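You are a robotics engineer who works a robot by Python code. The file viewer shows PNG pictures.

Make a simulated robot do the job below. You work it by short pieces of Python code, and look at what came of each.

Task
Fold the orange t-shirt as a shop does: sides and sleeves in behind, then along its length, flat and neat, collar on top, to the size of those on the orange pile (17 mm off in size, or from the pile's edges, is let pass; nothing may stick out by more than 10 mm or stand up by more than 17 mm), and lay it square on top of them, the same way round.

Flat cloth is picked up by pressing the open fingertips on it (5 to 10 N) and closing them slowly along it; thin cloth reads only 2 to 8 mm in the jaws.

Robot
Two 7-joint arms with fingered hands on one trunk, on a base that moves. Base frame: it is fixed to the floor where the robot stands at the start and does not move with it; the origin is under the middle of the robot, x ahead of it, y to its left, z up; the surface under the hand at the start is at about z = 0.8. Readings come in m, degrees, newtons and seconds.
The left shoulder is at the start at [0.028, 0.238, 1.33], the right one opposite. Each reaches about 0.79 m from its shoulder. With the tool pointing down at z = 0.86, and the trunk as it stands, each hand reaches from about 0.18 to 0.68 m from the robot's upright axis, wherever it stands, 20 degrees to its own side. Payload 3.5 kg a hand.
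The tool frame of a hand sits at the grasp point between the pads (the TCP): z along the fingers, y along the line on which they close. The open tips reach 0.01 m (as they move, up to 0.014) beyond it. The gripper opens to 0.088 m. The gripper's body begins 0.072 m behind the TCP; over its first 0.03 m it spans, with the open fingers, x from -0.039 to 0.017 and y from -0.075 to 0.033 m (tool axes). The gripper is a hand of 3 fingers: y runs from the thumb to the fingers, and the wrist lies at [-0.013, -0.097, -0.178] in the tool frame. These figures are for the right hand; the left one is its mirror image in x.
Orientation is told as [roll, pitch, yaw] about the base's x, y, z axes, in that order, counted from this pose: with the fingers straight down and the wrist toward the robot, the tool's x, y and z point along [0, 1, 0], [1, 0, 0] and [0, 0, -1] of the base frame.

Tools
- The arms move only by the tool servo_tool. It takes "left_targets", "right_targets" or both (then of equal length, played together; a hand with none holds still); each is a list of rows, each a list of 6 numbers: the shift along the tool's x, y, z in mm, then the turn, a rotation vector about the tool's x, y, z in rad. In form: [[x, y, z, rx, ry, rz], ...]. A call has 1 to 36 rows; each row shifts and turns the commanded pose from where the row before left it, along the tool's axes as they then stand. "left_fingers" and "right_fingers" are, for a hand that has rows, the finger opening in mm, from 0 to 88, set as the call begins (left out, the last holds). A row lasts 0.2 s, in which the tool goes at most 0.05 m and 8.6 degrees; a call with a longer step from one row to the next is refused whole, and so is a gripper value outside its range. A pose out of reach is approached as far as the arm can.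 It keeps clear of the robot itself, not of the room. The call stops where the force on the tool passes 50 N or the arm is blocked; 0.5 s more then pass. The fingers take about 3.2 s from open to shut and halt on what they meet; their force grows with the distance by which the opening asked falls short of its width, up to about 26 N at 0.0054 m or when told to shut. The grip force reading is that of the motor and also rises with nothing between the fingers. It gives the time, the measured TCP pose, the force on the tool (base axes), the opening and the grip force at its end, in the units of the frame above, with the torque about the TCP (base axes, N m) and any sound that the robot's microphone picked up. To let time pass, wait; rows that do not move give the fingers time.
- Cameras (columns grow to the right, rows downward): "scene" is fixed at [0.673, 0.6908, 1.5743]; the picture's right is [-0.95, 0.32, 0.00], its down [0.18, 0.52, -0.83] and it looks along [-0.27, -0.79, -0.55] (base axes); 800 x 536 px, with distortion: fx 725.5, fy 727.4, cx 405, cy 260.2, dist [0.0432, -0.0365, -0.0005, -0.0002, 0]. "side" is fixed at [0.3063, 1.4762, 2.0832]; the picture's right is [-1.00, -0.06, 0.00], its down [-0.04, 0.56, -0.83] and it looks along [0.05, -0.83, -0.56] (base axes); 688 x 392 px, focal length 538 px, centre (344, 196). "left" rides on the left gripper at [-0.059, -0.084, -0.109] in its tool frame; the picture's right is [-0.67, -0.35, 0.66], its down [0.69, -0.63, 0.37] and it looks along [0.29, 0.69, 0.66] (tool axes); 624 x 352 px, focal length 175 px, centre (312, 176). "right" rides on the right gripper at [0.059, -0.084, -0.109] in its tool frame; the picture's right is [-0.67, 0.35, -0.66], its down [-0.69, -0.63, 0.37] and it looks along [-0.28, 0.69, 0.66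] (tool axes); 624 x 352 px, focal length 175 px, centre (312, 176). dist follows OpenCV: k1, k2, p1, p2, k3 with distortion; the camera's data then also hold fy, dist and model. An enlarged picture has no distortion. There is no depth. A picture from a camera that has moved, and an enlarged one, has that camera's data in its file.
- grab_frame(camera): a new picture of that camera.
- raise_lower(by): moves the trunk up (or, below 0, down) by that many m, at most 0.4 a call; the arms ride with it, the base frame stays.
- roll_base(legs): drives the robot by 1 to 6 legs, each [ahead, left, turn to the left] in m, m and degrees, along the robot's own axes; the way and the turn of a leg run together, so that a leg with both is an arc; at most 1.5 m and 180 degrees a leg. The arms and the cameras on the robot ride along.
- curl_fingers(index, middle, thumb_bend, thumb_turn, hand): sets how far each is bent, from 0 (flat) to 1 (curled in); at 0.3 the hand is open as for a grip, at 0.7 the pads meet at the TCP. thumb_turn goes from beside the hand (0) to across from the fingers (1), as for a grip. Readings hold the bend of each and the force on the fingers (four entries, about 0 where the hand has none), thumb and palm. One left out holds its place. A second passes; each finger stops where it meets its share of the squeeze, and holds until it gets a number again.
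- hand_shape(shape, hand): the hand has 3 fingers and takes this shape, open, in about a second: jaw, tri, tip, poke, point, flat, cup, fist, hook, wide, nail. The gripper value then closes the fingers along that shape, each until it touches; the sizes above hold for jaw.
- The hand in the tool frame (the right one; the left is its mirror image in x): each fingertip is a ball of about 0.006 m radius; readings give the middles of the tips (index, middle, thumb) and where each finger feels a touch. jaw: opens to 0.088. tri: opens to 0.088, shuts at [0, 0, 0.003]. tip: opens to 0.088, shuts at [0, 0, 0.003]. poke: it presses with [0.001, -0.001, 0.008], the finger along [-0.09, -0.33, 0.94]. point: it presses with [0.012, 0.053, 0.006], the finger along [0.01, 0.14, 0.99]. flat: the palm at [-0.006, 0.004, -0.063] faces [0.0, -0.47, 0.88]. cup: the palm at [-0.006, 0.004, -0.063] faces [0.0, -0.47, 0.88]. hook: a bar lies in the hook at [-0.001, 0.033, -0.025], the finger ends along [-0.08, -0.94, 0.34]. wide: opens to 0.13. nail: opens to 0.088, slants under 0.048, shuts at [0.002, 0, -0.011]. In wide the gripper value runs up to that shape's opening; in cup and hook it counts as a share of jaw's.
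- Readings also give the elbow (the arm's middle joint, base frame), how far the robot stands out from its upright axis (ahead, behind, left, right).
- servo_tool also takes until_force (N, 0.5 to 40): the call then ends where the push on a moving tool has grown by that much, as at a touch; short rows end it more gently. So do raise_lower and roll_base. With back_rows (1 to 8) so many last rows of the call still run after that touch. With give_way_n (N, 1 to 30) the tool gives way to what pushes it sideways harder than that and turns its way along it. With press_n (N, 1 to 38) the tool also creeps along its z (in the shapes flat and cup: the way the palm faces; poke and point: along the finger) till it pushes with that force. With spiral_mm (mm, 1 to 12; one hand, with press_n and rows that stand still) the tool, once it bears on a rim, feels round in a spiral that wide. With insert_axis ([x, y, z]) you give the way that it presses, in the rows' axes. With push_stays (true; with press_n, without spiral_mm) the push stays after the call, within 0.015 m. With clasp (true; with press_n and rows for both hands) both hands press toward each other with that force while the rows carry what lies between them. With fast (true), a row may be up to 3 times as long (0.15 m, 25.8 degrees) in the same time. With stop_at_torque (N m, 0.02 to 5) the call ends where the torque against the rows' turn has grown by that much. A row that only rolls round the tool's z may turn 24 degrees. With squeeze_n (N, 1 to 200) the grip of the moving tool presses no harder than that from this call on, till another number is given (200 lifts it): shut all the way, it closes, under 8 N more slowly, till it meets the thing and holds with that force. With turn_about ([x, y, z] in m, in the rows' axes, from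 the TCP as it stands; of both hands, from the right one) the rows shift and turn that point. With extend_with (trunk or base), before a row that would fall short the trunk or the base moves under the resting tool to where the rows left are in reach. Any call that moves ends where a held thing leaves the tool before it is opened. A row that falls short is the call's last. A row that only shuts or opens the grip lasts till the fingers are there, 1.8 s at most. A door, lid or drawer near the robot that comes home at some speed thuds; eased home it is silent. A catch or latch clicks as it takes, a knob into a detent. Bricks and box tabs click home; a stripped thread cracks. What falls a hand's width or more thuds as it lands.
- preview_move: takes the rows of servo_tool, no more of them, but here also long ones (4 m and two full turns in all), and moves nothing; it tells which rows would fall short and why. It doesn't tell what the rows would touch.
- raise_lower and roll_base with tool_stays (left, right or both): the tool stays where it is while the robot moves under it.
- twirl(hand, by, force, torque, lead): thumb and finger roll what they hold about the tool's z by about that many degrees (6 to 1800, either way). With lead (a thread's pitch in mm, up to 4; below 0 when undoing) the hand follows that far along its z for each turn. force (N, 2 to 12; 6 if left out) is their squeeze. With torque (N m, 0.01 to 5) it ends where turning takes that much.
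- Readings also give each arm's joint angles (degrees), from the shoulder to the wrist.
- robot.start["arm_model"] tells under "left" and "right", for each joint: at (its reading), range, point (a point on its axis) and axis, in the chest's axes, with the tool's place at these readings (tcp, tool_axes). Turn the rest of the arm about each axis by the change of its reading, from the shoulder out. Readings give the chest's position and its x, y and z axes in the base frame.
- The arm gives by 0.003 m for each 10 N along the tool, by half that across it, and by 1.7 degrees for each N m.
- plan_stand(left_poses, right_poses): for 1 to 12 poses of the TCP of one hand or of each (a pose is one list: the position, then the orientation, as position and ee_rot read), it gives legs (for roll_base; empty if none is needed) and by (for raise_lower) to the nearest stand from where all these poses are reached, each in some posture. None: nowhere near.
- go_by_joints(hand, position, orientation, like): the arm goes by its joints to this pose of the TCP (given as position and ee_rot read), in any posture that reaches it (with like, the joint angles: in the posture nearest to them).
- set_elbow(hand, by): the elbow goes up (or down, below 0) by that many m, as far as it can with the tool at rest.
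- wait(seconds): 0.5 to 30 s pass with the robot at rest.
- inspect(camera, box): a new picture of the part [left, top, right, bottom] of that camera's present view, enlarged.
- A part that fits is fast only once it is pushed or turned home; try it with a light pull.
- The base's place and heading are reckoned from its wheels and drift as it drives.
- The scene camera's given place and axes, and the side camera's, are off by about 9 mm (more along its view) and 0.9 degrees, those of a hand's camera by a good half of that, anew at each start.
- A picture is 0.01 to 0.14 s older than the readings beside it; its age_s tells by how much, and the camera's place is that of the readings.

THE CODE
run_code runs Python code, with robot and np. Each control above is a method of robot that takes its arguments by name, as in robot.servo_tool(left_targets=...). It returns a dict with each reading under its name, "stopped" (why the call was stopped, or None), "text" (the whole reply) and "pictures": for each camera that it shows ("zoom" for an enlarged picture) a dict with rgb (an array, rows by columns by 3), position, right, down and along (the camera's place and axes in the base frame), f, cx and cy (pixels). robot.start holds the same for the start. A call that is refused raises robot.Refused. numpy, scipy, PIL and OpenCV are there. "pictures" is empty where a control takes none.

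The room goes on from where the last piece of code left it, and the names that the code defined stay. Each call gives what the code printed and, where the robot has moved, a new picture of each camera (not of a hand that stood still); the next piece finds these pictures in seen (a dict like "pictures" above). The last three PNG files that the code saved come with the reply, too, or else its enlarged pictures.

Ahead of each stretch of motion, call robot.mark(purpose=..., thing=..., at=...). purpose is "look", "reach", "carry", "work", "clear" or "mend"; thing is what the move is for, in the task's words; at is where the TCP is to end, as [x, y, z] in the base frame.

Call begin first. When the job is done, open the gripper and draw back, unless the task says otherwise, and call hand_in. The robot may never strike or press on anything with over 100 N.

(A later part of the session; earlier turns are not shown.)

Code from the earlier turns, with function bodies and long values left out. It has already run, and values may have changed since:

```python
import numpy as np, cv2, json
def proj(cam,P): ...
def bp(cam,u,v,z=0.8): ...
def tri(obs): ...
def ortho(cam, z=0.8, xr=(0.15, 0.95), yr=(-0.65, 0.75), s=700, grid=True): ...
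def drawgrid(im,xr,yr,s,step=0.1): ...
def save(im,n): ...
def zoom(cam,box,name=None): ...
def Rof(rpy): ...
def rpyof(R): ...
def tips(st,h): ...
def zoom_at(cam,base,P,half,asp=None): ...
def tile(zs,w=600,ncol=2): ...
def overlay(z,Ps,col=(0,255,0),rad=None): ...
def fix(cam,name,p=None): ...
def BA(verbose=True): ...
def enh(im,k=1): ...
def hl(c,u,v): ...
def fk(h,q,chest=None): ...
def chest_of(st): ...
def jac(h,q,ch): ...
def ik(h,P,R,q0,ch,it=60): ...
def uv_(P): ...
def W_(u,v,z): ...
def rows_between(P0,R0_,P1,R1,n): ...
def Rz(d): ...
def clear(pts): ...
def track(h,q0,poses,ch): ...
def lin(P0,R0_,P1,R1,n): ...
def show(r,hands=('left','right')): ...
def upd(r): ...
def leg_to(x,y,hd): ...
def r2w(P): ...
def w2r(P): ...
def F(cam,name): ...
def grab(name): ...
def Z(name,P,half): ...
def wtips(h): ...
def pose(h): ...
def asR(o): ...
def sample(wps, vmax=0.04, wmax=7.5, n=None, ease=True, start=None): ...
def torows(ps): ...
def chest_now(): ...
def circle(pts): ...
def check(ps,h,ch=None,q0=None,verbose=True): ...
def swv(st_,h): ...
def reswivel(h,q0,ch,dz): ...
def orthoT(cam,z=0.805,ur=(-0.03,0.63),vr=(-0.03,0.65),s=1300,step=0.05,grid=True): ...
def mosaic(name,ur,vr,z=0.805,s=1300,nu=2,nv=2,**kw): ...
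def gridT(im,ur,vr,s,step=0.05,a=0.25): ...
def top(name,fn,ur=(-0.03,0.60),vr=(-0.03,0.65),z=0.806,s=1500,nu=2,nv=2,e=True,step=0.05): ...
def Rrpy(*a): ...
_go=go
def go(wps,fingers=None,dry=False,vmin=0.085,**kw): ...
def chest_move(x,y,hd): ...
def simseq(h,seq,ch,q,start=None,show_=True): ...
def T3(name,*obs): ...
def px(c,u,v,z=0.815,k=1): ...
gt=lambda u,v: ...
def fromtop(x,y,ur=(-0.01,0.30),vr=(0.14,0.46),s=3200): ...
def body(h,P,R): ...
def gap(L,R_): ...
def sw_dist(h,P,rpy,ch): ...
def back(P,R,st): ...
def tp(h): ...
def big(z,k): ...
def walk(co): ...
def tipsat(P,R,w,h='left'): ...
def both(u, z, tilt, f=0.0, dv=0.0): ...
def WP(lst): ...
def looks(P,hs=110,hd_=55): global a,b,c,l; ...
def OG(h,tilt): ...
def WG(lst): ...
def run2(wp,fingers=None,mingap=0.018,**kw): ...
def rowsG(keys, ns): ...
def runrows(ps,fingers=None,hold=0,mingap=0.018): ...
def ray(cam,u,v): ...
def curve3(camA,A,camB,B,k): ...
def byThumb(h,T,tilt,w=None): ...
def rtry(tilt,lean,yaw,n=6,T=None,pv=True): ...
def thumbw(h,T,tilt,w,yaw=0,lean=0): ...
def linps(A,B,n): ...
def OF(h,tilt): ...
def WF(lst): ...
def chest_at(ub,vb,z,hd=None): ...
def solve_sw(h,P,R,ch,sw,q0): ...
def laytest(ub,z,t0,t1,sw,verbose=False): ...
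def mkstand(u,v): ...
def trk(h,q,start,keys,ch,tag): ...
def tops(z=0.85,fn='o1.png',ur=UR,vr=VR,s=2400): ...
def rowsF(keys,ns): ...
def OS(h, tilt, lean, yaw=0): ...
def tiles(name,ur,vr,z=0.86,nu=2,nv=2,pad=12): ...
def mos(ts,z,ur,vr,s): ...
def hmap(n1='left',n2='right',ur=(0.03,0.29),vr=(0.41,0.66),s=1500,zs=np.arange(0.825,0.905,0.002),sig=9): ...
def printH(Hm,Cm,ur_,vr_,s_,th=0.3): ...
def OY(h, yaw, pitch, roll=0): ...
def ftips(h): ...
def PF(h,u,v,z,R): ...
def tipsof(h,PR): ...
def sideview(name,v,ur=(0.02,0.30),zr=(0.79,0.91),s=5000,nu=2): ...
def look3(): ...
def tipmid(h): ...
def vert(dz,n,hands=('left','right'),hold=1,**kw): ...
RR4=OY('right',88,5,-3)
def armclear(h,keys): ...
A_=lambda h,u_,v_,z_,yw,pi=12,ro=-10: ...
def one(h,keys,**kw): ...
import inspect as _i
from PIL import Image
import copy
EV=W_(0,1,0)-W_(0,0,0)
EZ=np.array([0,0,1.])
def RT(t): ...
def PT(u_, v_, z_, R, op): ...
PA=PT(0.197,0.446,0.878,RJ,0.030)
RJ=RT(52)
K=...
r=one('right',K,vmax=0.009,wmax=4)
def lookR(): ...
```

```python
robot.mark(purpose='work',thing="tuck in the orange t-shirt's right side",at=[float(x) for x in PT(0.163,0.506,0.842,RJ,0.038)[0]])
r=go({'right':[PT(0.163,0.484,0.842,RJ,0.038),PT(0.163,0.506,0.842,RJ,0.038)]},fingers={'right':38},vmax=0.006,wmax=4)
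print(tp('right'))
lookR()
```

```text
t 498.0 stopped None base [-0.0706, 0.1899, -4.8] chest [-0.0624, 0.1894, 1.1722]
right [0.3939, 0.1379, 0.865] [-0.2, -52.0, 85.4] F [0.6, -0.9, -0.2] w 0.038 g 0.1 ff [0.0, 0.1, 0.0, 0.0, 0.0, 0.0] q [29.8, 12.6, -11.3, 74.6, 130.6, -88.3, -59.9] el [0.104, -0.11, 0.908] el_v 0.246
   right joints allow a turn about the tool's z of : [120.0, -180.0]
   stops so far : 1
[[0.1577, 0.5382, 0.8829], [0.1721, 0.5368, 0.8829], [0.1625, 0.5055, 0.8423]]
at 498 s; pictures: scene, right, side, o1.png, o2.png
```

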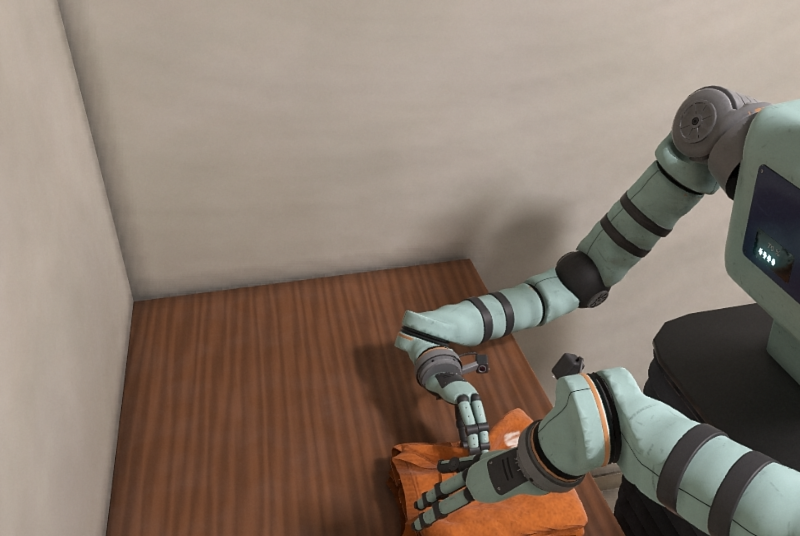

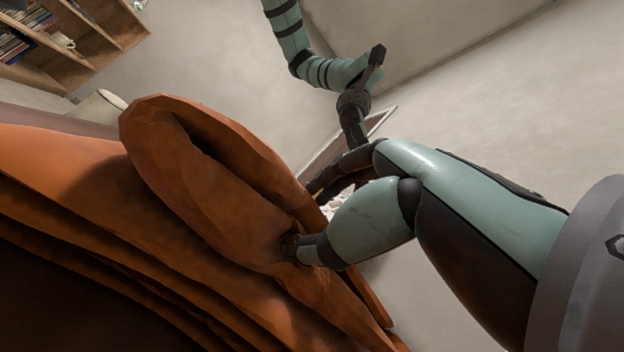

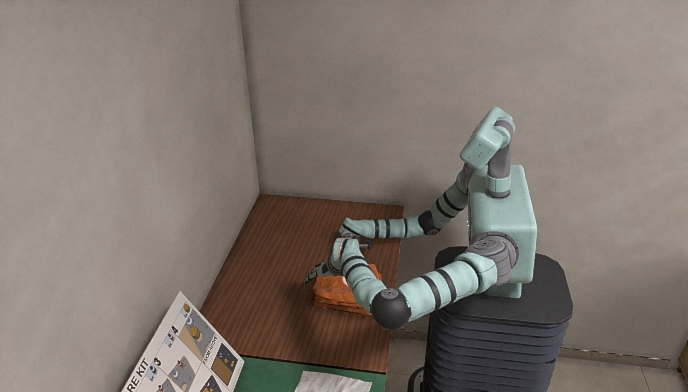

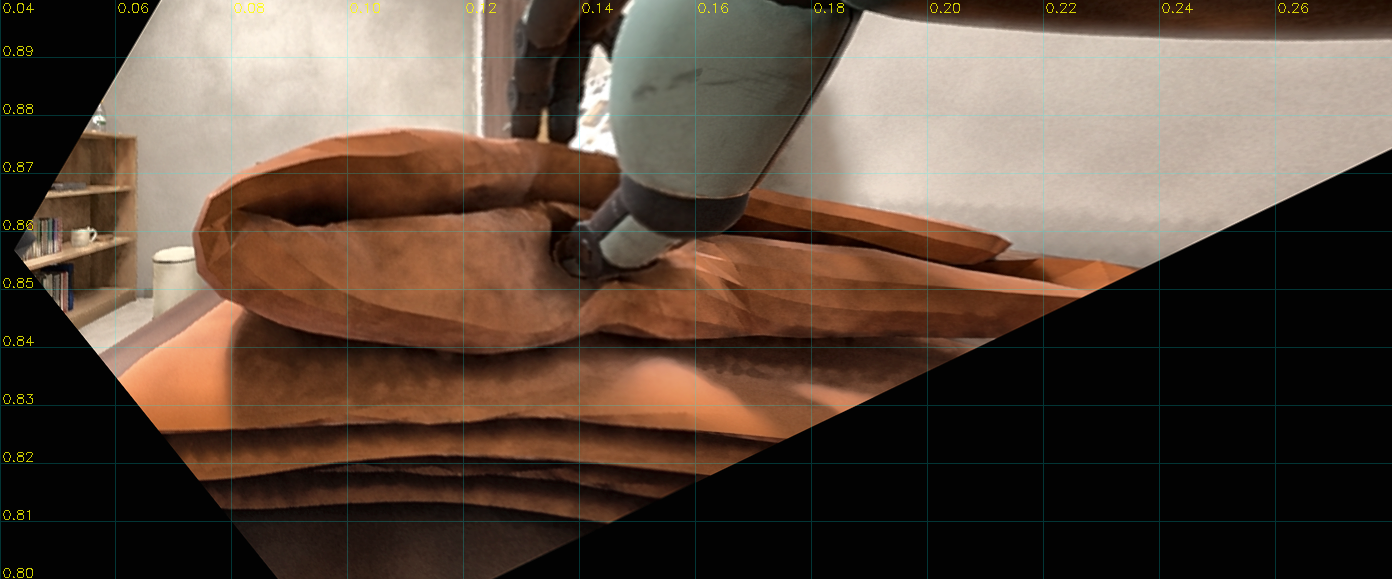

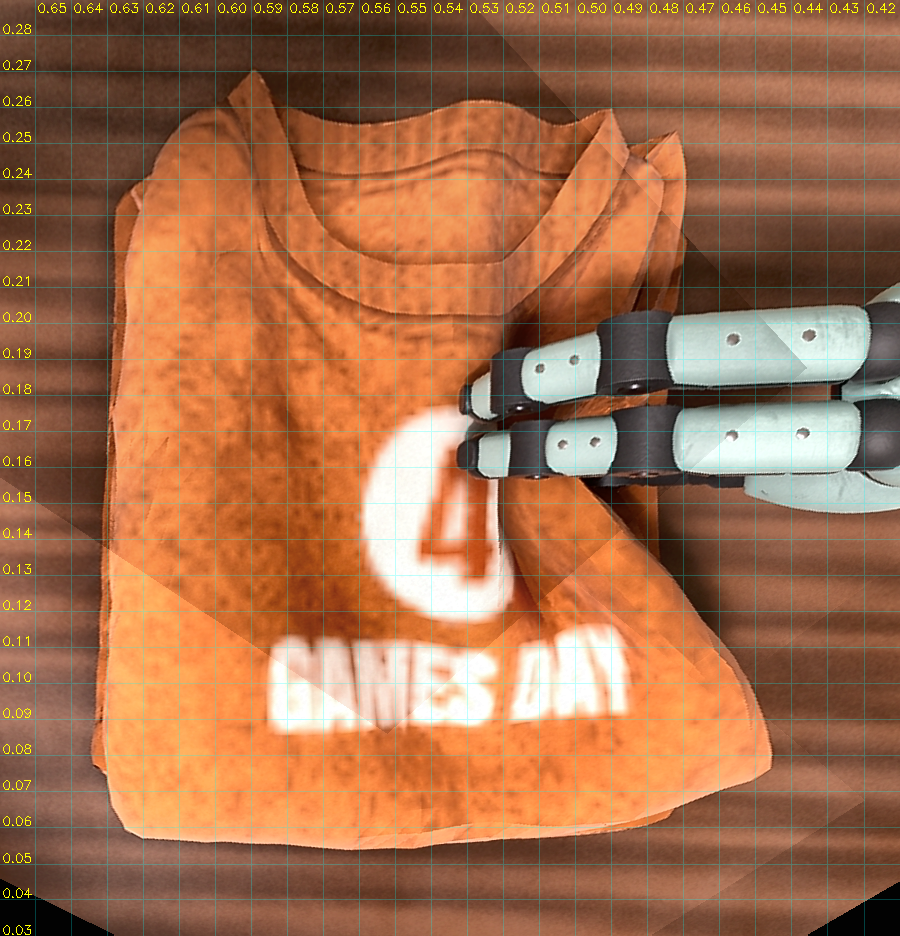

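```python
robot.mark(purpose='mend',thing="orange t-shirt's right side, pushed in too far",at=[float(x) for x in PT(0.163,0.486,0.839,RJ,0.038)[0]])
r=go({'right':[PT(0.163,0.503,0.839,RJ,0.038),PT(0.163,0.486,0.839,RJ,0.038)]},vmax=0.005,wmax=4)
print(tp('right'))
lookR()
```

```text
t 499.9 stopped None base [-0.0706, 0.19, -4.8] chest [-0.0624, 0.1894, 1.1721]
right [0.3924, 0.1187, 0.8609] [-0.2, -52.0, 85.4] F [1.5, 0.4, 0.6] w 0.0382 g 0.1 ff [0.0, 0.0, 0.0, 0.0, 0.0, 0.0] q [29.2, 14.4, -10.4, 74.0, 133.1, -90.5, -60.1] el [0.1009, -0.12, 0.909] el_v 0.235
   right joints allow a turn about the tool's z of : [140.0, -180.0]
   stops so far : 1
[[0.1579, 0.5189, 0.8788], [0.1723, 0.5175, 0.8788], [0.1627, 0.4862, 0.8382]]
at 500 s; pictures: scene, right, side, o1.png, o2.png
```

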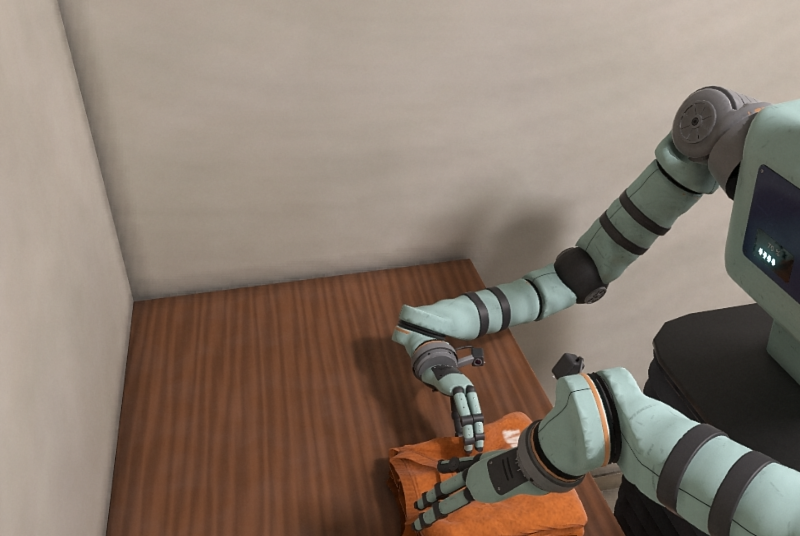

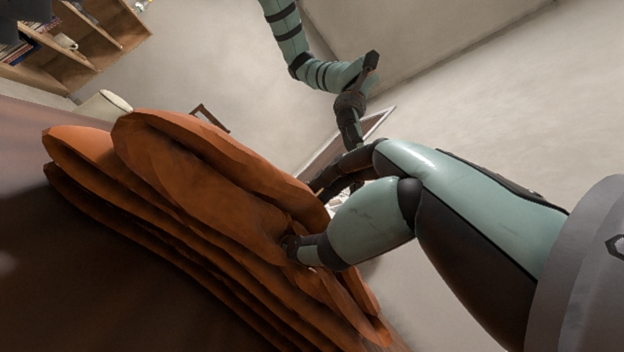

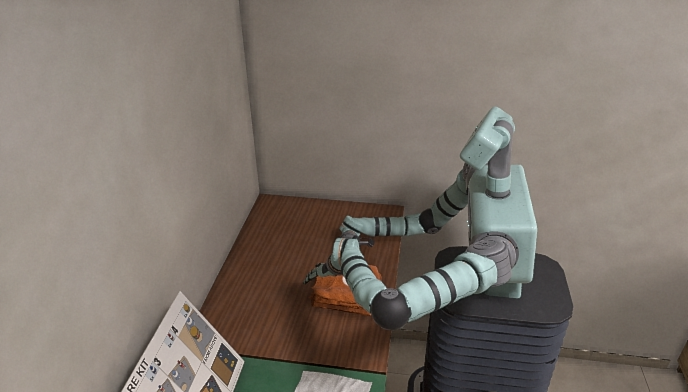

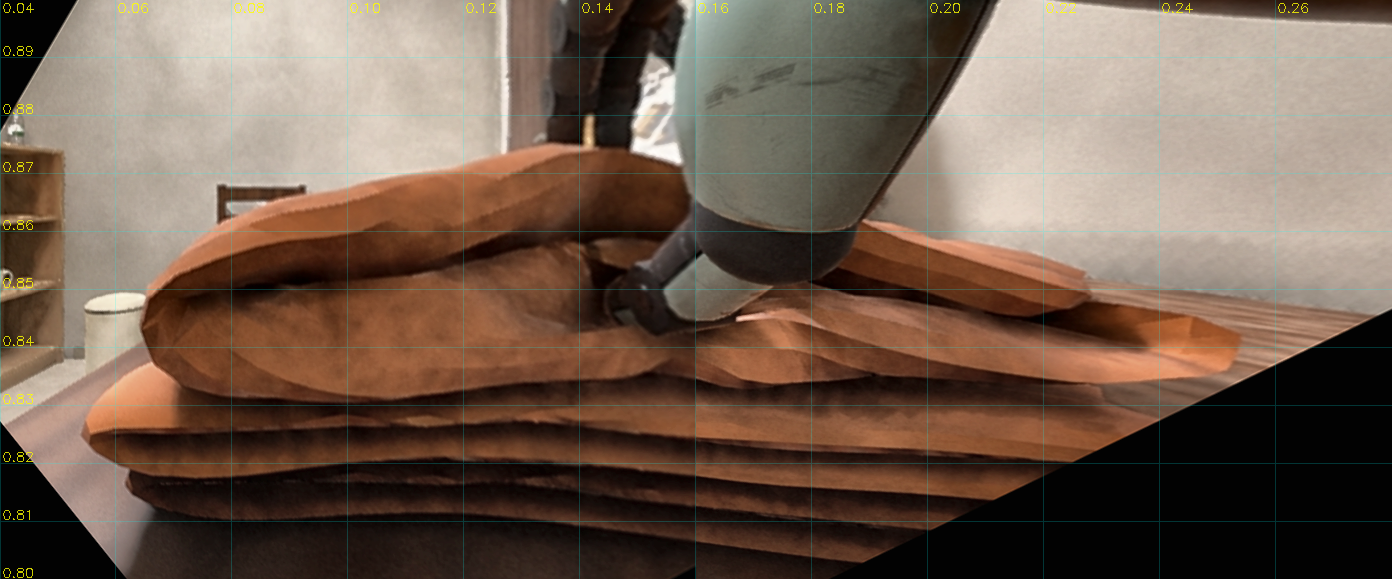

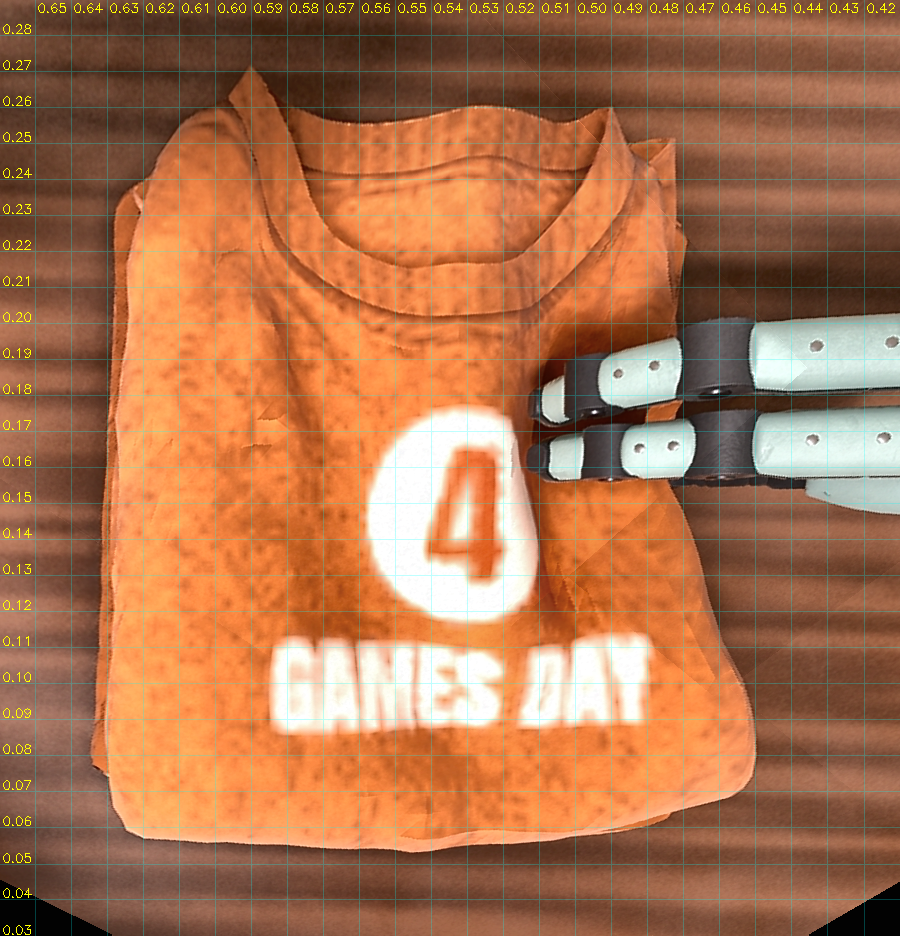

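```python
r=go({'right':[PT(0.163,0.479,0.839,RJ,0.038),PT(0.166,0.470,0.849,RJ,0.038),PT(0.186,0.466,0.850,RJ,0.038)]},vmax=0.007,wmax=4)
print(tp('right'))
lookR()
```

```text
t 502.0 stopped None base [-0.0706, 0.1899, -4.8] chest [-0.0622, 0.1893, 1.1721]
right [0.4137, 0.0961, 0.8713] [-0.1, -52.0, 84.8] F [0.8, 0.8, 0.1] w 0.039 g 0.0 ff [0.0, 0.0, 0.0, 0.1, 0.0, 0.0] q [33.0, 16.5, -9.0, 69.3, 136.5, -93.0, -59.7] el [0.119, -0.129, 0.922] el_v 0.228
   right joints allow a turn about the tool's z of : [170.0, -180.0]
   stops so far : 1
[[0.1813, 0.4983, 0.8892], [0.1956, 0.4967, 0.8891], [0.1845, 0.466, 0.8495]]
at 503 s; pictures: scene, right, side, o1.png, o2.png
```

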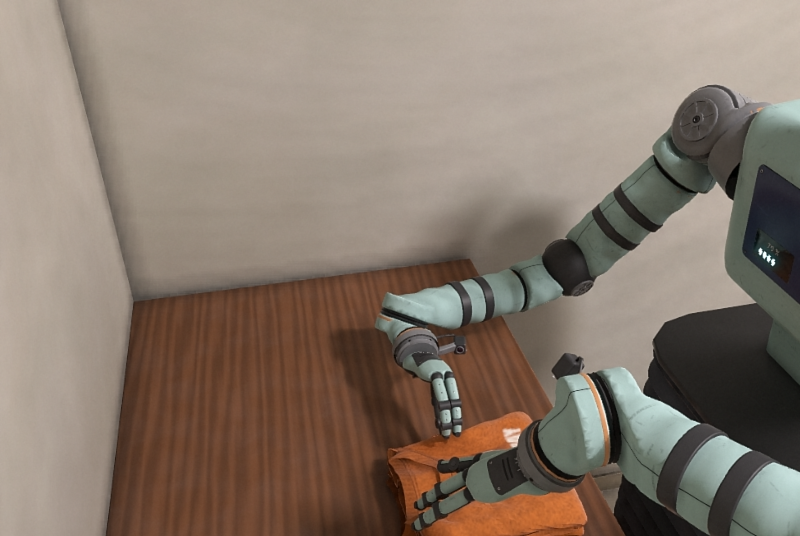

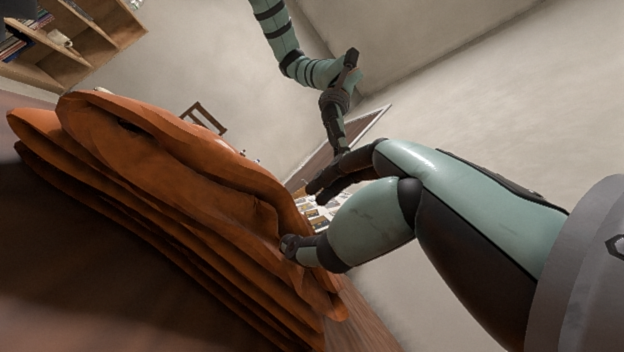

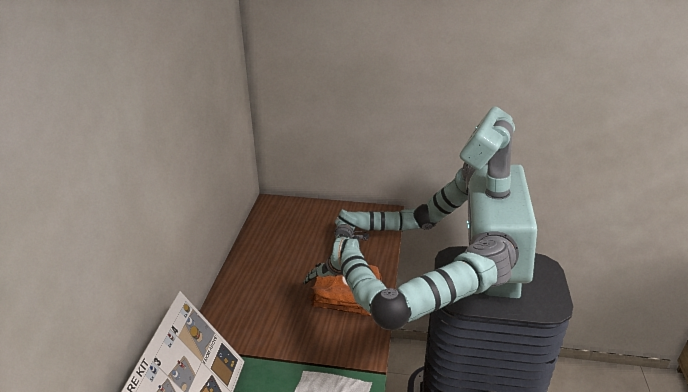

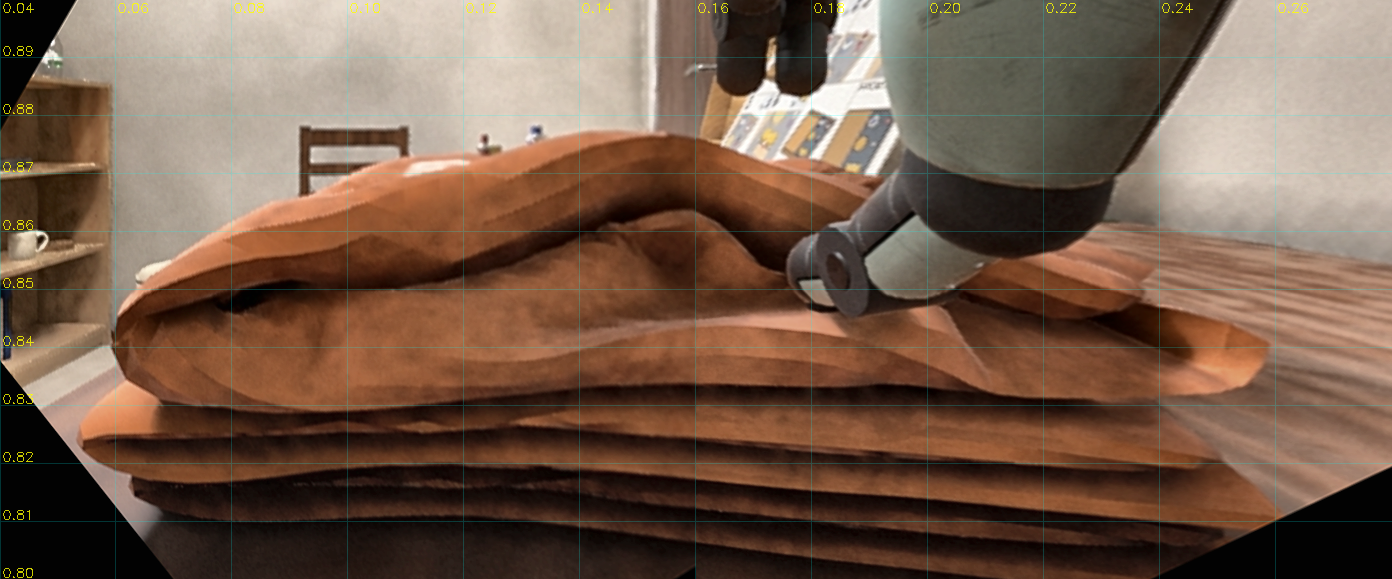

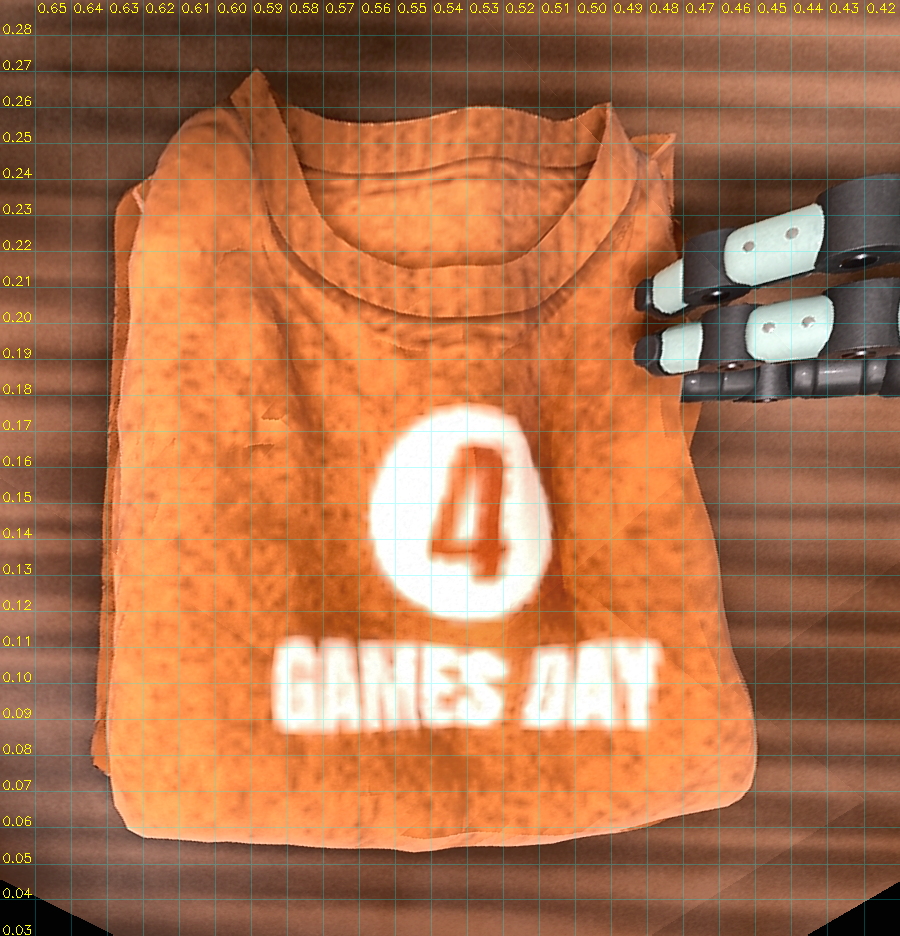

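```python
robot.mark(purpose='reach',thing="right edge of the orange t-shirt's top half",at=[float(x) for x in PT(0.19,0.483,0.854,RJ,0.003)[0]])
r=go({'right':[PT(0.190,0.472,0.848,RJ,0.026),PT(0.190,0.481,0.848,RJ,0.026)]},fingers={'right':26},vmax=0.005,wmax=4)
print(tp('right'))
lookR()
```

```text
t 505.1 stopped None base [-0.0706, 0.1899, -4.8] chest [-0.0622, 0.1893, 1.1721]
right [0.4186, 0.1077, 0.8653] [0.1, -52.0, 85.2] F [1.2, 0.6, 1.5] w 0.026 g 0.0 ff [0.0, 0.0, 0.0, 0.2, 0.1, 0.0] q [34.5, 15.0, -9.4, 66.2, 135.9, -93.0, -61.2] el [0.127, -0.12, 0.924] el_v 0.238
   right joints allow a turn about the tool's z of : [170.0, -170.0]
   stops so far : 1
[[0.1847, 0.505, 0.8778], [0.1988, 0.5059, 0.8783], [0.1902, 0.4812, 0.8493]]
at 505 s; pictures: scene, right, side, o1.png, o2.png
```

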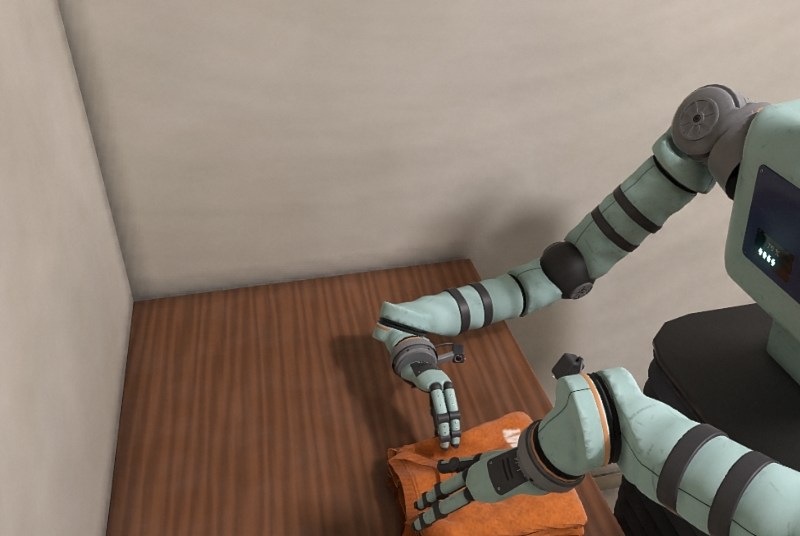

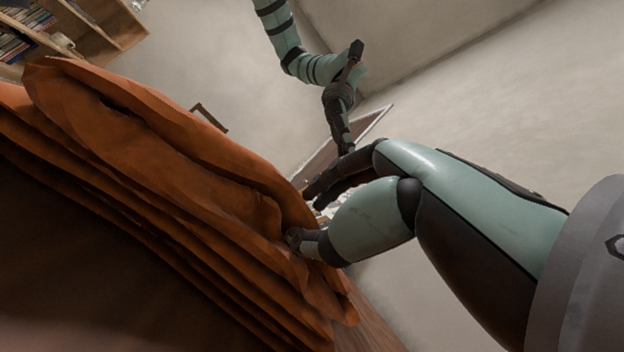

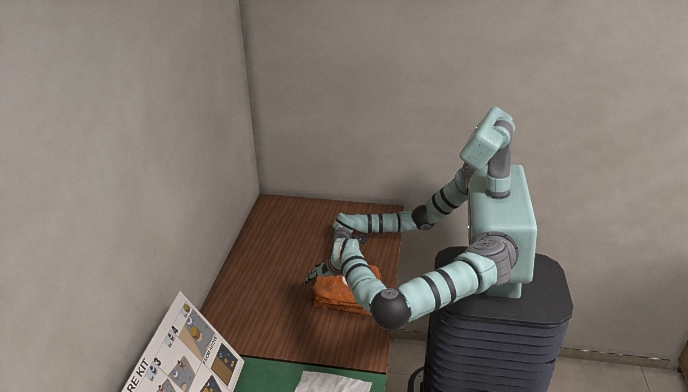

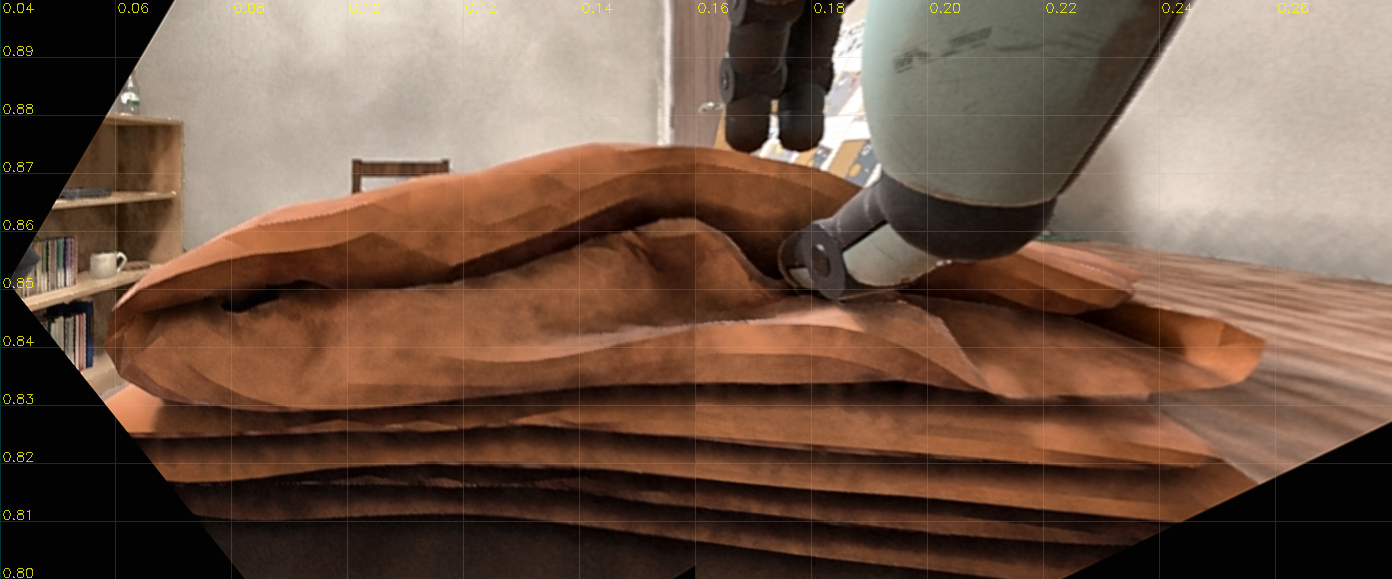

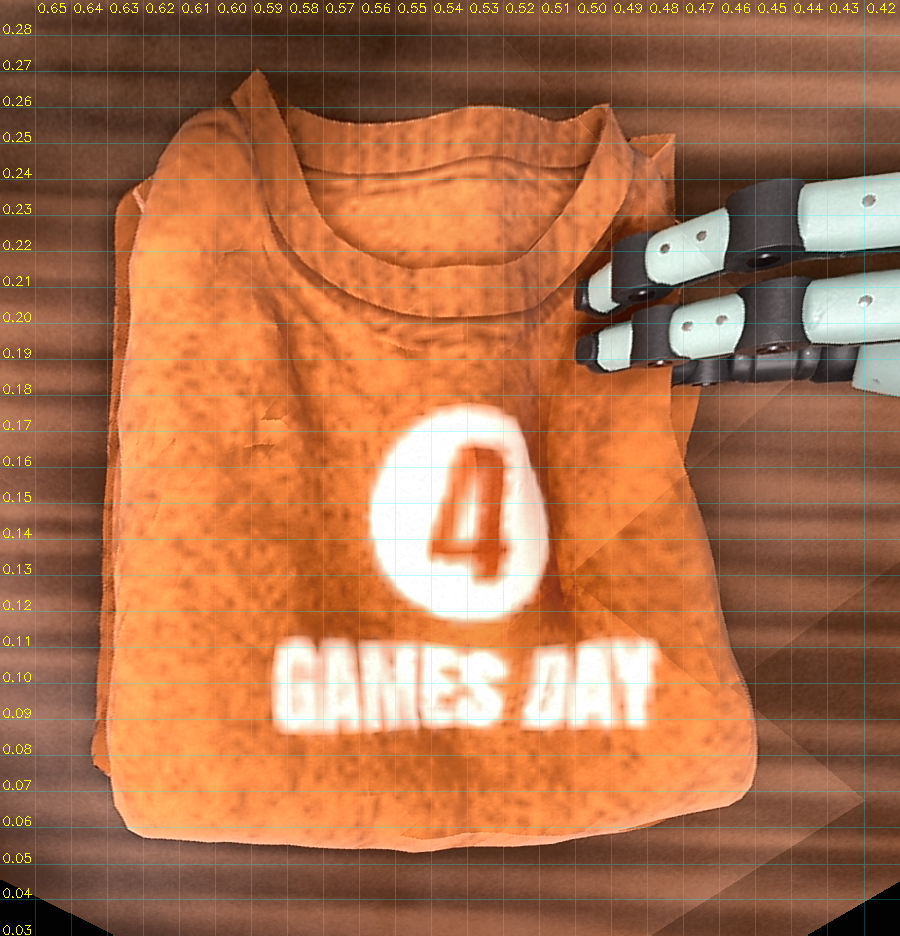

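```python
r=go({'right':[PT(0.190,0.486,0.855,RJ,0.003)]},fingers={'right':0},n=6,hold=2,wmax=4)
print(tp('right'))
robot.mark(purpose='work',thing="draw the orange t-shirt's top half out to the pile's right edge",at=[float(x) for x in PT(0.19,0.458,0.855,RJ,0.003)[0]])
r=go({'right':[PT(0.190,0.470,0.857,RJ,0.003)]},vmax=0.005,wmax=4)
print(tp('right'))
lookR()
```

```text
t 508.2 stopped None base [-0.0706, 0.1899, -4.8] chest [-0.0622, 0.1893, 1.1721]
right [0.418, 0.1049, 0.8634] [0.2, -52.0, 84.6] F [1.6, 0.9, 1.8] w 0.0 g 26.0 ff [0.0, 0.1, 0.0, 0.0, 0.0, 0.0] q [34.0, 15.1, -9.2, 66.5, 135.7, -92.8, -61.4] el [0.124, -0.121, 0.923] el_v 0.236
   left_mean force : [0.01, 1.53, 2.46]
   right_mean force : [1.68, 0.95, 1.79]
   right joints allow a turn about the tool's z of : [170.0, -170.0]
   stops so far : 1
[[0.1848, 0.4914, 0.862], [0.1984, 0.4929, 0.8617], [0.1897, 0.4837, 0.8526]]
t 509.7 stopped None base [-0.0706, 0.19, -4.8] chest [-0.0621, 0.1893, 1.1721]
right [0.4171, 0.0885, 0.8649] [0.1, -52.4, 85.2] F [1.1, 0.6, 1.3] w 0.0 g 26.3 ff [0.0, 0.0, 0.0, 0.0, 0.0, 0.0] q [34.1, 16.7, -8.5, 65.6, 138.6, -95.5, -61.0] el [0.125, -0.13, 0.925] el_v 0.228
   right joints allow a turn about the tool's z of : [170.0, -170.0]
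   stops so far : 1
[[0.1853, 0.475, 0.8635], [0.1989, 0.4766, 0.8632], [0.1903, 0.4673, 0.854]]
at 510 s; pictures: scene, right, side, o1.png, o2.png
```

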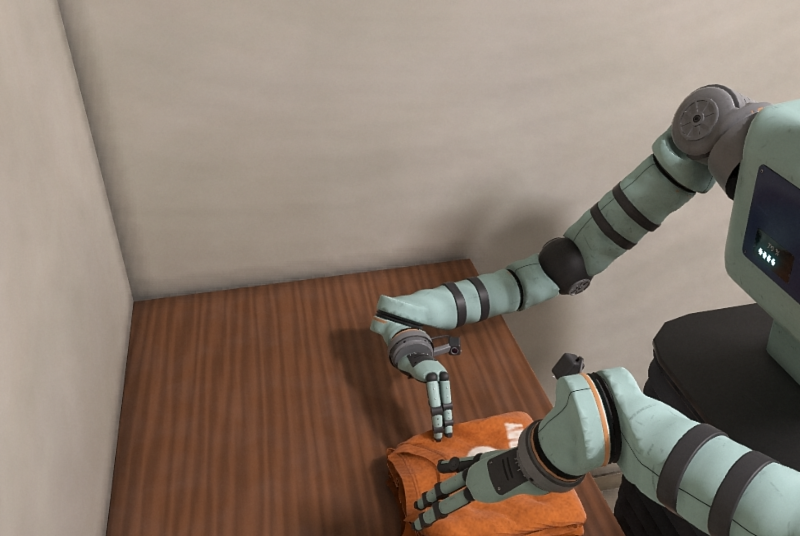

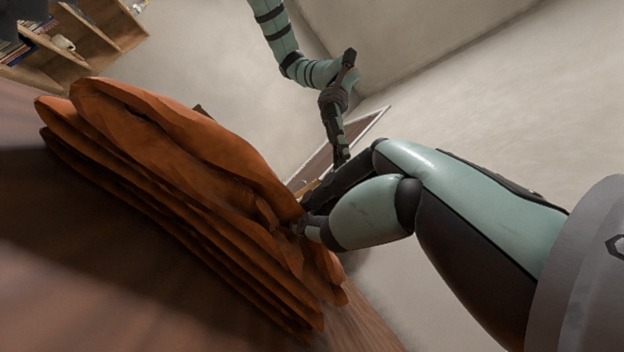

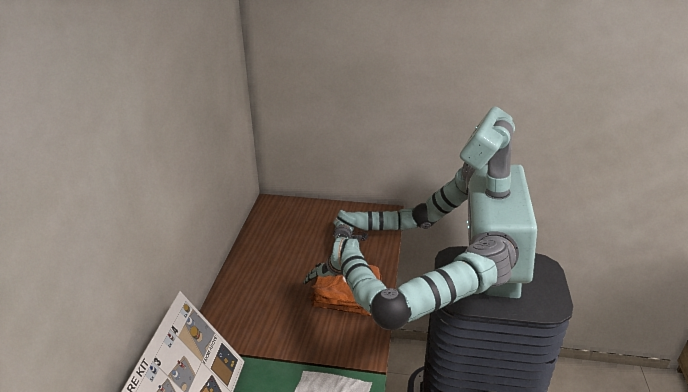

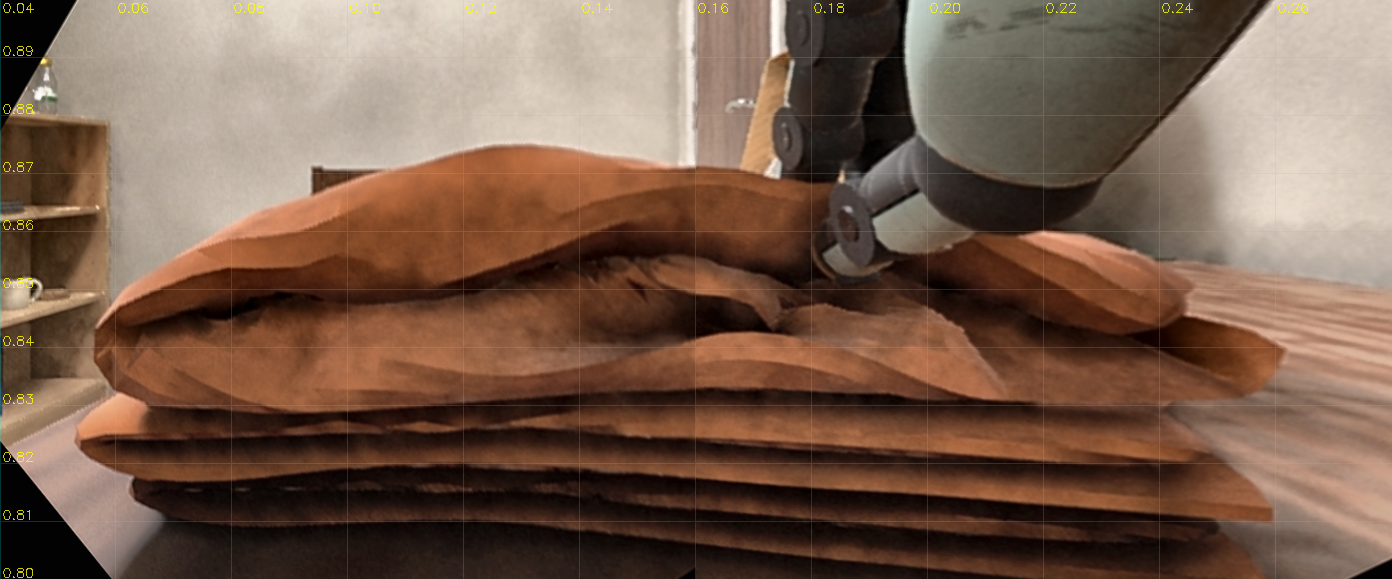

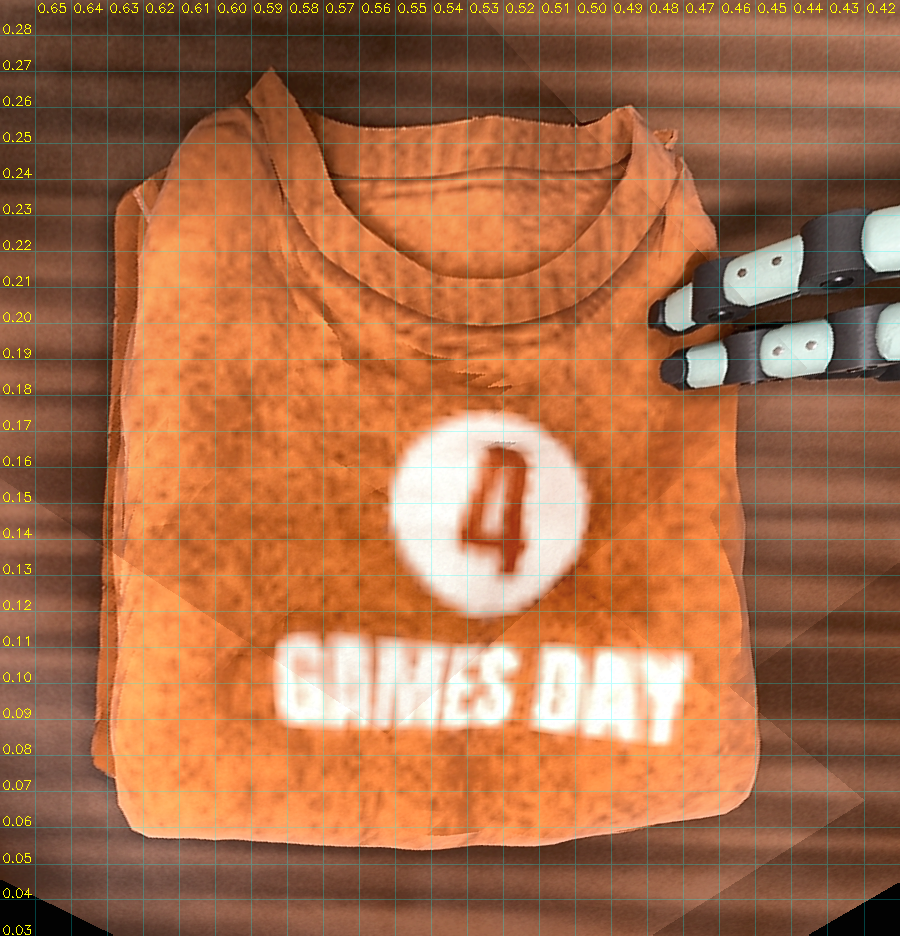

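```python
r=go({'right':[PT(0.190,0.462,0.855,RJ,0.003)]},vmax=0.004,wmax=4)
print(tp('right'))
b1=top('left',None,ur=(0.03,0.29),vr=(0.41,0.66),z=0.852,s=3600,nu=2,nv=2,step=0.01)
Image.fromarray(b1).save('o3.png')
robot.mark(purpose='clear',thing="right edge of the orange t-shirt's top half",at=[float(x) for x in PT(0.19,0.425,0.858,RJ,0.022)[0]])
r=go({'right':[PT(0.190,0.459,0.852,RJ,0.022)]},fingers={'right':22},n=4,hold=1,wmax=4)
print(tp('right'))
r=go({'right':[PT(0.190,0.445,0.854,RJ,0.022),PT(0.190,0.428,0.860,RJ,0.022)]},vmax=0.007,wmax=4)
print(tp('right'))
lookR()
```

```text
t 510.9 stopped None base [-0.0706, 0.1899, -4.8] chest [-0.0623, 0.1892, 1.1721]
right [0.4163, 0.0817, 0.8633] [-0.3, -51.8, 85.0] F [1.2, 0.0, 1.1] w 0.0 g 25.7 ff [0.1, 0.0, 0.0, 0.1, 0.0, 0.0] q [33.5, 17.4, -8.3, 66.2, 138.3, -95.4, -61.0] el [0.122, -0.134, 0.925] el_v 0.223
   right joints allow a turn about the tool's z of : [170.0, -170.0]
   stops so far : 1
[[0.1851, 0.4682, 0.8619], [0.1987, 0.4696, 0.8616], [0.19, 0.4611, 0.8532]]
t 512.0 stopped None base [-0.0706, 0.1899, -4.8] chest [-0.0622, 0.1893, 1.1721]
right [0.4172, 0.0838, 0.8678] [-0.3, -51.8, 85.5] F [0.6, -0.6, 0.8] w 0.0213 g 0.0 ff [0.0, 0.0, 0.0, 0.0, 0.0, 0.0] q [34.1, 17.5, -8.6, 66.5, 138.6, -95.5, -60.3] el [0.124, -0.134, 0.9259] el_v 0.223
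   right joints allow a turn about the tool's z of : [170.0, -170.0]
   stops so far : 1
[[0.1855, 0.481, 0.8791], [0.1995, 0.4808, 0.8805], [0.1917, 0.4586, 0.8522]]
t 513.7 stopped None base [-0.0706, 0.1899, -4.8] chest [-0.0623, 0.189, 1.1721]
right [0.4137, 0.0528, 0.8753] [0.4, -52.3, 84.6] F [0.1, 0.4, 1.1] w 0.0211 g 0.0 ff [0.0, 0.0, 0.0, 0.0, 0.0, 0.0] q [33.1, 20.8, -7.2, 67.3, 142.5, -98.2, -58.4] el [0.119, -0.151, 0.93] el_v 0.206
   right joints allow a turn about the tool's z of : [170.0, -180.0]
   stops so far : 1
[[0.1849, 0.4497, 0.8868], [0.199, 0.448, 0.887], [0.1907, 0.4275, 0.8597]]
at 514 s; pictures: scene, right, side, o3.png, o1.png, o2.png
```

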